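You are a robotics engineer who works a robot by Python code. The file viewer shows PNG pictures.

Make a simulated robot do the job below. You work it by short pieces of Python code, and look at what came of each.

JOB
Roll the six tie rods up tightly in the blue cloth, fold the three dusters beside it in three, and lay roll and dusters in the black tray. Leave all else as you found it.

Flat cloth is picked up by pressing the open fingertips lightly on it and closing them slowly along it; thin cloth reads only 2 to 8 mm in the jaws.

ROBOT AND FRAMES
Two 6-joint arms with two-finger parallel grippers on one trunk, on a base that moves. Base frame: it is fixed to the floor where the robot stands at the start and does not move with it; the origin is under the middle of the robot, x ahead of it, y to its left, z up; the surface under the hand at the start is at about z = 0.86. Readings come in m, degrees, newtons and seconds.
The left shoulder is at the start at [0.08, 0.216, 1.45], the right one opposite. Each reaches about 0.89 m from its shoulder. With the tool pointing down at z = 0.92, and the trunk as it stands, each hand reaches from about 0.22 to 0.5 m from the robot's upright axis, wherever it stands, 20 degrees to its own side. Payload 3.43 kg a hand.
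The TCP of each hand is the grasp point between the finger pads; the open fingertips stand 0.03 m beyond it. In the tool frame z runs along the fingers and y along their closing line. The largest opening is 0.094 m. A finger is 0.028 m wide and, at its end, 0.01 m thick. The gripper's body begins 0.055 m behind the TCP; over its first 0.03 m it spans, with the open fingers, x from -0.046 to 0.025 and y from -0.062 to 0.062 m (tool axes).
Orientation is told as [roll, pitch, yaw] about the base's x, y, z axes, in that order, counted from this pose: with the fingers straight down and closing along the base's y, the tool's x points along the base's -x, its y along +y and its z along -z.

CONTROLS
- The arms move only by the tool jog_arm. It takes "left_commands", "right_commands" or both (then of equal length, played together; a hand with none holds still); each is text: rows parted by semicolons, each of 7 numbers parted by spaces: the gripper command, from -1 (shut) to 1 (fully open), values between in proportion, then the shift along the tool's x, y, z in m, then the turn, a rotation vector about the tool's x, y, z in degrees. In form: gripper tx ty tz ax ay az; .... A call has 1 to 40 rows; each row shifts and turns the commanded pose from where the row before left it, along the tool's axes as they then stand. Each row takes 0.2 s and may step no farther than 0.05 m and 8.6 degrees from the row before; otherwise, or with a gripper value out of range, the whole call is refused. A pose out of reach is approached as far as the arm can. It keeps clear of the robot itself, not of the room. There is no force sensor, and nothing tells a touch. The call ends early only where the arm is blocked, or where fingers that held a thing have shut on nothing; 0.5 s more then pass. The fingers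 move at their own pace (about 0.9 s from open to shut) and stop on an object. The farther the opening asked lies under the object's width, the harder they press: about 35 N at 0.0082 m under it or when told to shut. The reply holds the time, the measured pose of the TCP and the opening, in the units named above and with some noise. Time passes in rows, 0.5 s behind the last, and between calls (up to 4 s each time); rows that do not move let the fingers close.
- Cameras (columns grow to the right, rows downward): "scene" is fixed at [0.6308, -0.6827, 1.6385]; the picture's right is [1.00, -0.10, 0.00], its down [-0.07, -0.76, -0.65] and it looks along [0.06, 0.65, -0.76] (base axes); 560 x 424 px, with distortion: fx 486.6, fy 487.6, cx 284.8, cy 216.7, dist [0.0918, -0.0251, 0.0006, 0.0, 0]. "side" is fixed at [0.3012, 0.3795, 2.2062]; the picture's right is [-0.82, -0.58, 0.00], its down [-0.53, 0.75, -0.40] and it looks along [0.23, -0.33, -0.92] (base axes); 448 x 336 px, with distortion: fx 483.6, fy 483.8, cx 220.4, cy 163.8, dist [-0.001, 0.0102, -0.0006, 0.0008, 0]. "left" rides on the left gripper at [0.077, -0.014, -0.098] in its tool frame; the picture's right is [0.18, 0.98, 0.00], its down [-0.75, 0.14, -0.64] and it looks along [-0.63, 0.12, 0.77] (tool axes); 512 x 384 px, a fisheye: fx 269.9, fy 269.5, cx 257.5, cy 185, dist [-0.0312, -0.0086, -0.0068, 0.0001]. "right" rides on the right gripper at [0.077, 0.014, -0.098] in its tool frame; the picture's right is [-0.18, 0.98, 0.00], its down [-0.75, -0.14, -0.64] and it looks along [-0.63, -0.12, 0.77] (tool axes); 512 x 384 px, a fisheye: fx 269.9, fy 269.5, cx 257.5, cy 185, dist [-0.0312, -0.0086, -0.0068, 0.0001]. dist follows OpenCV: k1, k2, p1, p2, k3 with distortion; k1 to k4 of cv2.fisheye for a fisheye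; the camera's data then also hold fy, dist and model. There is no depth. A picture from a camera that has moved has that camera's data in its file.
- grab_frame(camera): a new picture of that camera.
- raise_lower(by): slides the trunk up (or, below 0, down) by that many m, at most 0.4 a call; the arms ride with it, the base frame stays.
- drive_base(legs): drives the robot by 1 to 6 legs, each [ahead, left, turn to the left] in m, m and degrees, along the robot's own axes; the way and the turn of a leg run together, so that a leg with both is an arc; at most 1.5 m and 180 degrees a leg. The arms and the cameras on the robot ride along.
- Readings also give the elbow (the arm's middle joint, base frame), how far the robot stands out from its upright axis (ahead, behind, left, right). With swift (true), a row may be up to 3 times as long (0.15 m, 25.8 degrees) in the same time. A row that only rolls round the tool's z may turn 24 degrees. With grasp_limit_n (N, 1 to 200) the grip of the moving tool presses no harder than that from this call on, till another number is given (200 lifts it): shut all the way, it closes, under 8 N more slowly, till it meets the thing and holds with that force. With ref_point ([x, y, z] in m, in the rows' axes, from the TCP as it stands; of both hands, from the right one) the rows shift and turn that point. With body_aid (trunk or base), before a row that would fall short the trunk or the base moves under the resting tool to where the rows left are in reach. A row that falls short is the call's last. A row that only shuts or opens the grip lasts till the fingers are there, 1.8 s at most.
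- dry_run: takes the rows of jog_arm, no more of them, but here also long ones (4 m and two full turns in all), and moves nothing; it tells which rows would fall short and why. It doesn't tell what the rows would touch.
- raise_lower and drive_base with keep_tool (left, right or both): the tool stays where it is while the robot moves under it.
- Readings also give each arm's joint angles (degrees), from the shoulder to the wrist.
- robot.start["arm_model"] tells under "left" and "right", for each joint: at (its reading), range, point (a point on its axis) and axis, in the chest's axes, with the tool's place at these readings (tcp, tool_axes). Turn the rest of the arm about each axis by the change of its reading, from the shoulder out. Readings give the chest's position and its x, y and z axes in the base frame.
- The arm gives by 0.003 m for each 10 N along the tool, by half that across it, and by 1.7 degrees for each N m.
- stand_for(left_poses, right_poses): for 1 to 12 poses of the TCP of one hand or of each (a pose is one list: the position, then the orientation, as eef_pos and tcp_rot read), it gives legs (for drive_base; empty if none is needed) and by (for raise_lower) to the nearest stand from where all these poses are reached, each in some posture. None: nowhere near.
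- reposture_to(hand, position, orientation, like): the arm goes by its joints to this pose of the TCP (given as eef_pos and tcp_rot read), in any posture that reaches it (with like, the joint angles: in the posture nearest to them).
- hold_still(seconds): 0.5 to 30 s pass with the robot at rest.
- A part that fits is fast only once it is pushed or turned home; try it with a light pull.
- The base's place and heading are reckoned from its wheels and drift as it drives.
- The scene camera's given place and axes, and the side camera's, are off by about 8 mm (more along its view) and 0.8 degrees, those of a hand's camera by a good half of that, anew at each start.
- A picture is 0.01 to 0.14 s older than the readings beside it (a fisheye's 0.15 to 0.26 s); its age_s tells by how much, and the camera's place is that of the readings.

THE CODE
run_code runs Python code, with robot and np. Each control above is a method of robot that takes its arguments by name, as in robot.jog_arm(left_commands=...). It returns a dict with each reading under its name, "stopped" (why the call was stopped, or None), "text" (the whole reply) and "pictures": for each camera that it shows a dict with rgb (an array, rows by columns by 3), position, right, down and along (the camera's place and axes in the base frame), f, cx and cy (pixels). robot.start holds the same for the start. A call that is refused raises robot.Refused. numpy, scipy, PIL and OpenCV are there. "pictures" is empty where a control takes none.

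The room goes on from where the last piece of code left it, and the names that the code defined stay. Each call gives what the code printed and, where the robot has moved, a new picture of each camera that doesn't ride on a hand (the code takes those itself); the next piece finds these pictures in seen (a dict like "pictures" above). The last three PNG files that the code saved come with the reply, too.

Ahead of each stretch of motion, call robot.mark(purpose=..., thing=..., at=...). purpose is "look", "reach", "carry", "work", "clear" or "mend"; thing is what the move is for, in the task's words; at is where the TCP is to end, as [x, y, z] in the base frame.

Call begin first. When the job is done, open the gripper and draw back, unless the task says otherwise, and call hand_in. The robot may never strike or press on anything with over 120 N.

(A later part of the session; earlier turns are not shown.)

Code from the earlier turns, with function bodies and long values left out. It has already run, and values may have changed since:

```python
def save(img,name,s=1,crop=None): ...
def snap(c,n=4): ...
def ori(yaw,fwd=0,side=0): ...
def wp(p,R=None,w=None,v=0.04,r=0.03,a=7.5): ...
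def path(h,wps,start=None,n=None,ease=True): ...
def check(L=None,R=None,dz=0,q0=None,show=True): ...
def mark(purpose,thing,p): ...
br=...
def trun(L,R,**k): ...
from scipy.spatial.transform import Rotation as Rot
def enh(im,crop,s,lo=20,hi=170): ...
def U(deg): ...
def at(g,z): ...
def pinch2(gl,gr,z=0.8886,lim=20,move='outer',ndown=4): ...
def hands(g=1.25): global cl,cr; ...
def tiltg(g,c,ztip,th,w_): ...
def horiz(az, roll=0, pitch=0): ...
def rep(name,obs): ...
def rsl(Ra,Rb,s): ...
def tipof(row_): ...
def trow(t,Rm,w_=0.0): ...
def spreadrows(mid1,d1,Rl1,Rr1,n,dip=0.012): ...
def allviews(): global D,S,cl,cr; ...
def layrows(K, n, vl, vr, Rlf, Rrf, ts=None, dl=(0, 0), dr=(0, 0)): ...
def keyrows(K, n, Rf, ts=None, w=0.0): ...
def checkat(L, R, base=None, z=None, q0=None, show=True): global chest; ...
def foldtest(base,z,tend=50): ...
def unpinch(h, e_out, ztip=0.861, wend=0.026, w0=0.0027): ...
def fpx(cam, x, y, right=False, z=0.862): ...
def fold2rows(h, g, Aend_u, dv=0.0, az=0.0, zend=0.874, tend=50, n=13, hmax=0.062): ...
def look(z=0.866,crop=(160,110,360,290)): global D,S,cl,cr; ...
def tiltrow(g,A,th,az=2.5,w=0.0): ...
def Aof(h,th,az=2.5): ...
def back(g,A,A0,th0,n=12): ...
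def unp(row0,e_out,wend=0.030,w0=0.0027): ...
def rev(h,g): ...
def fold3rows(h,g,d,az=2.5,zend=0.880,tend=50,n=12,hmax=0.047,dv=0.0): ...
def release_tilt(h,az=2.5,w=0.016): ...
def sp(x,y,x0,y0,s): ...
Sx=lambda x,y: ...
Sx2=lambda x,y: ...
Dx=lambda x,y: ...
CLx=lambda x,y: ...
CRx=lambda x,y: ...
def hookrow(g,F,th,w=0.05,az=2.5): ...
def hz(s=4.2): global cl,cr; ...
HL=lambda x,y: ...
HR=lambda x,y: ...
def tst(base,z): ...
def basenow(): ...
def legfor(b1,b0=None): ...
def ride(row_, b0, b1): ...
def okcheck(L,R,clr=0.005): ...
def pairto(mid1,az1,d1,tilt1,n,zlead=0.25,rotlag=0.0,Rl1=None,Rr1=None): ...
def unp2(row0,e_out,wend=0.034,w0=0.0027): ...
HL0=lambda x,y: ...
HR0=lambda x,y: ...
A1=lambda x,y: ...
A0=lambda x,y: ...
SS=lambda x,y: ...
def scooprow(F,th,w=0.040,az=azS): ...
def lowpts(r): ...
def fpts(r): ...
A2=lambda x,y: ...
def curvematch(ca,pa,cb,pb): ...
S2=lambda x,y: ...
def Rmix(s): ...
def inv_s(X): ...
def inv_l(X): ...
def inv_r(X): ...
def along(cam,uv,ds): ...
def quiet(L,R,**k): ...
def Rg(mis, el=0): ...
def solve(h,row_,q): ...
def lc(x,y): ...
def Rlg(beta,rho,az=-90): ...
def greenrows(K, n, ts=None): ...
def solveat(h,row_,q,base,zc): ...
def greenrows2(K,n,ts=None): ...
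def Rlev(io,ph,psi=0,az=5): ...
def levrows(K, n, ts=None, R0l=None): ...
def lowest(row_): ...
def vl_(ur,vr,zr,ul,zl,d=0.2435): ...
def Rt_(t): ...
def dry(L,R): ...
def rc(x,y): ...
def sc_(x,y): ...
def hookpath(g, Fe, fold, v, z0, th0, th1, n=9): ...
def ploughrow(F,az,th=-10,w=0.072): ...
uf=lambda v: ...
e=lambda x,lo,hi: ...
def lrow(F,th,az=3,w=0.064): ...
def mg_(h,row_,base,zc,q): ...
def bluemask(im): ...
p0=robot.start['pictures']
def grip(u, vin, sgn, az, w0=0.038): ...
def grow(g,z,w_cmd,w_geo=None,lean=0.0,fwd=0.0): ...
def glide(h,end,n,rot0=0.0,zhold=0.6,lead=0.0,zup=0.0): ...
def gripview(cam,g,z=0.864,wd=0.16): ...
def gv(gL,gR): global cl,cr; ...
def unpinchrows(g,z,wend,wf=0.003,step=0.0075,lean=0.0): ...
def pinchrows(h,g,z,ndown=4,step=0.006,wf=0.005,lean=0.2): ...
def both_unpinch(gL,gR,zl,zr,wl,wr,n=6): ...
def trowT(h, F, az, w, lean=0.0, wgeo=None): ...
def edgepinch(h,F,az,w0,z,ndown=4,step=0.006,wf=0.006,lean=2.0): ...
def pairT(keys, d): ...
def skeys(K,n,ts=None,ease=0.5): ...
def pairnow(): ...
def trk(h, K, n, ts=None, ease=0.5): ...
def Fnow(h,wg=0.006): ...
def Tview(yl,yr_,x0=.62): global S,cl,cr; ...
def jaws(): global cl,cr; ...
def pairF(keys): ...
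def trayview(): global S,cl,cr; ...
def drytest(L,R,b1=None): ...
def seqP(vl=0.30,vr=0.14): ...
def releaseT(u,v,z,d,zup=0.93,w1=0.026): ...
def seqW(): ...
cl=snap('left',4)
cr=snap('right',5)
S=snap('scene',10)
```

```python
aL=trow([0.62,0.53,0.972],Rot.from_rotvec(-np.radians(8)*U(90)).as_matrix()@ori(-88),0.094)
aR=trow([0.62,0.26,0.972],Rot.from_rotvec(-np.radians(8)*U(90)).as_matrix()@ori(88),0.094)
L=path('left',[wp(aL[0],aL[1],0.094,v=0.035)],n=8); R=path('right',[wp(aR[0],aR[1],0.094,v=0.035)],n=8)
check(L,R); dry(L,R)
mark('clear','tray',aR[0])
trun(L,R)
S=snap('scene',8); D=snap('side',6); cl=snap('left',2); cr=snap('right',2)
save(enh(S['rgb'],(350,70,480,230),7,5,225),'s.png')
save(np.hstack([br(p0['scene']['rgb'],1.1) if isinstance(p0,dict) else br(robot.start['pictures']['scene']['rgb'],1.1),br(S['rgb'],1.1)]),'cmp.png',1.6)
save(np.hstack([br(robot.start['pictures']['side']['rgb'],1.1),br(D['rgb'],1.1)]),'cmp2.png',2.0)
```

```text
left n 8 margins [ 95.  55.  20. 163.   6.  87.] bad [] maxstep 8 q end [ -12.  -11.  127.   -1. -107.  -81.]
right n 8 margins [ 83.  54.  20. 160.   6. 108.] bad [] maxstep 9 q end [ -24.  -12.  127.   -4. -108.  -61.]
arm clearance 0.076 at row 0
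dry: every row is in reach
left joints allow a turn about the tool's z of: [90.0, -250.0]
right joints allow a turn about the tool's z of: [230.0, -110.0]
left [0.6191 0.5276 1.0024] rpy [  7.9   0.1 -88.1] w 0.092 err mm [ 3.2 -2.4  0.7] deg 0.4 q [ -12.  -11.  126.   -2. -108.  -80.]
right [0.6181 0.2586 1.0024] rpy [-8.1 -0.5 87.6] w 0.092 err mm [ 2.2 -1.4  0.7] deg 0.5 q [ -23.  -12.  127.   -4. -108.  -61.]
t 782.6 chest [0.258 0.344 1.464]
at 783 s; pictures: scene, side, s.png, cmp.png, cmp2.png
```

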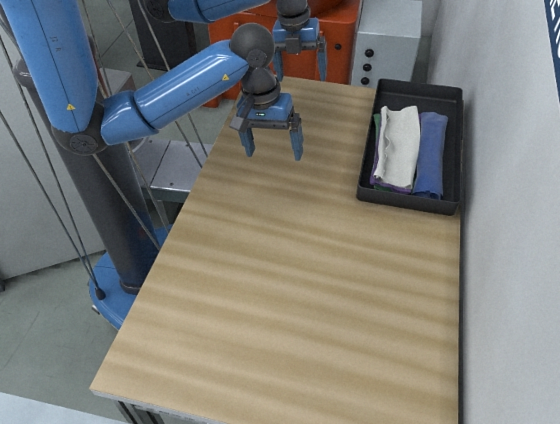

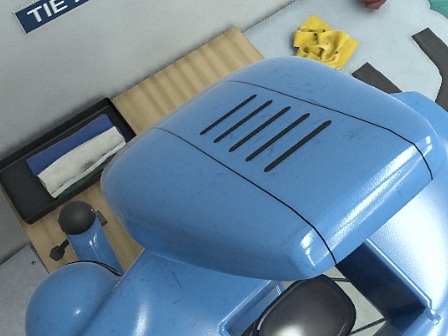

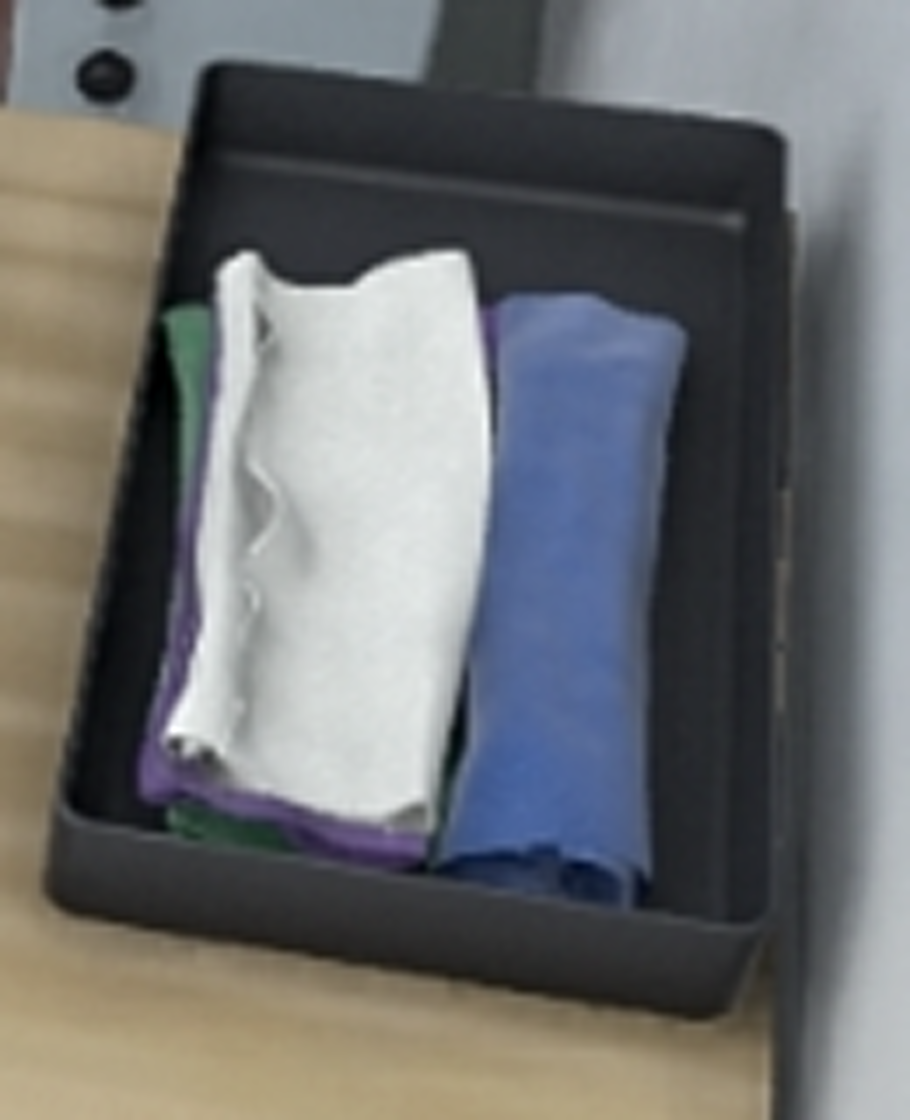

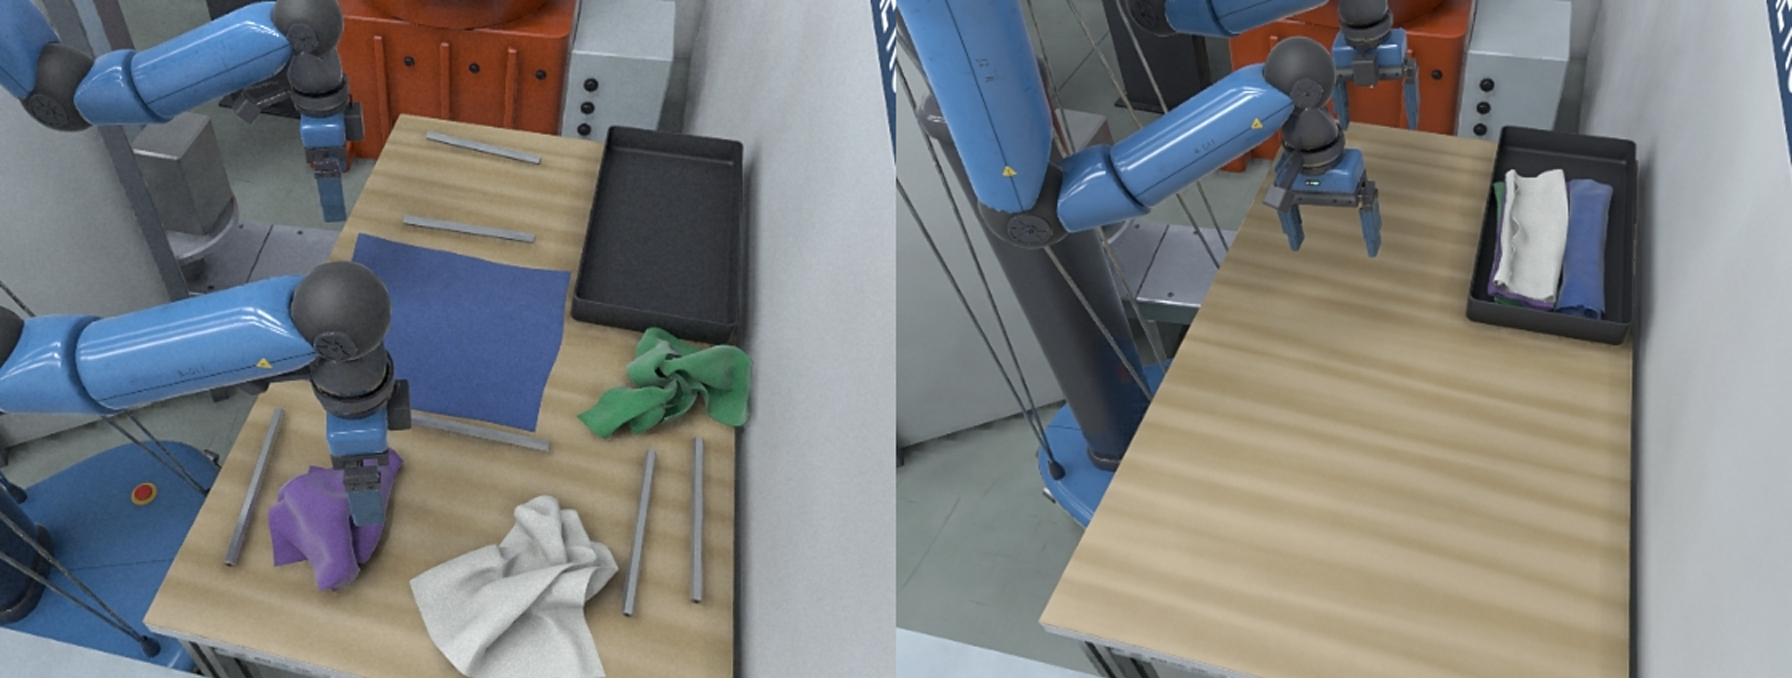

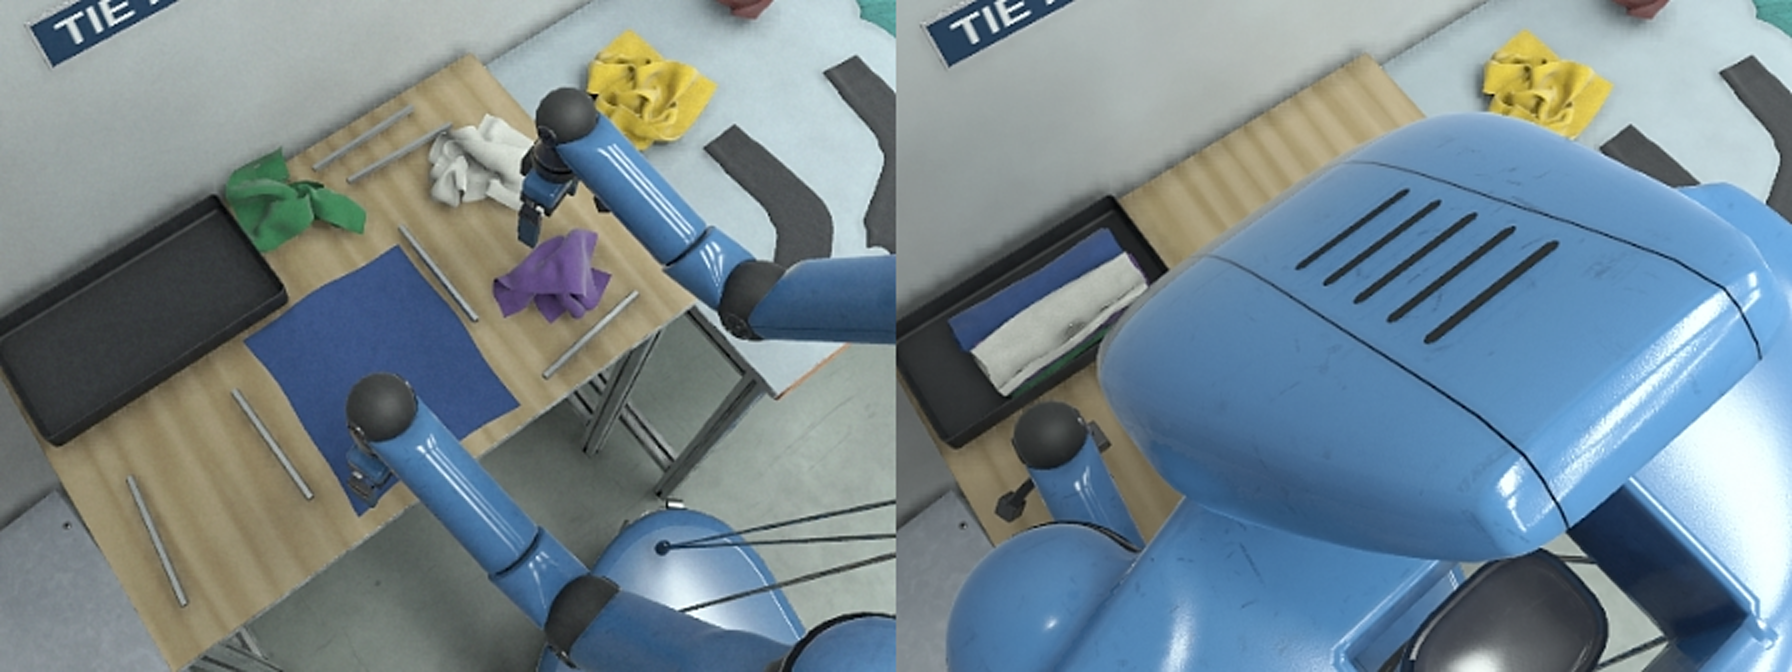

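Request:
hand_in()

```text
Handed in.
```

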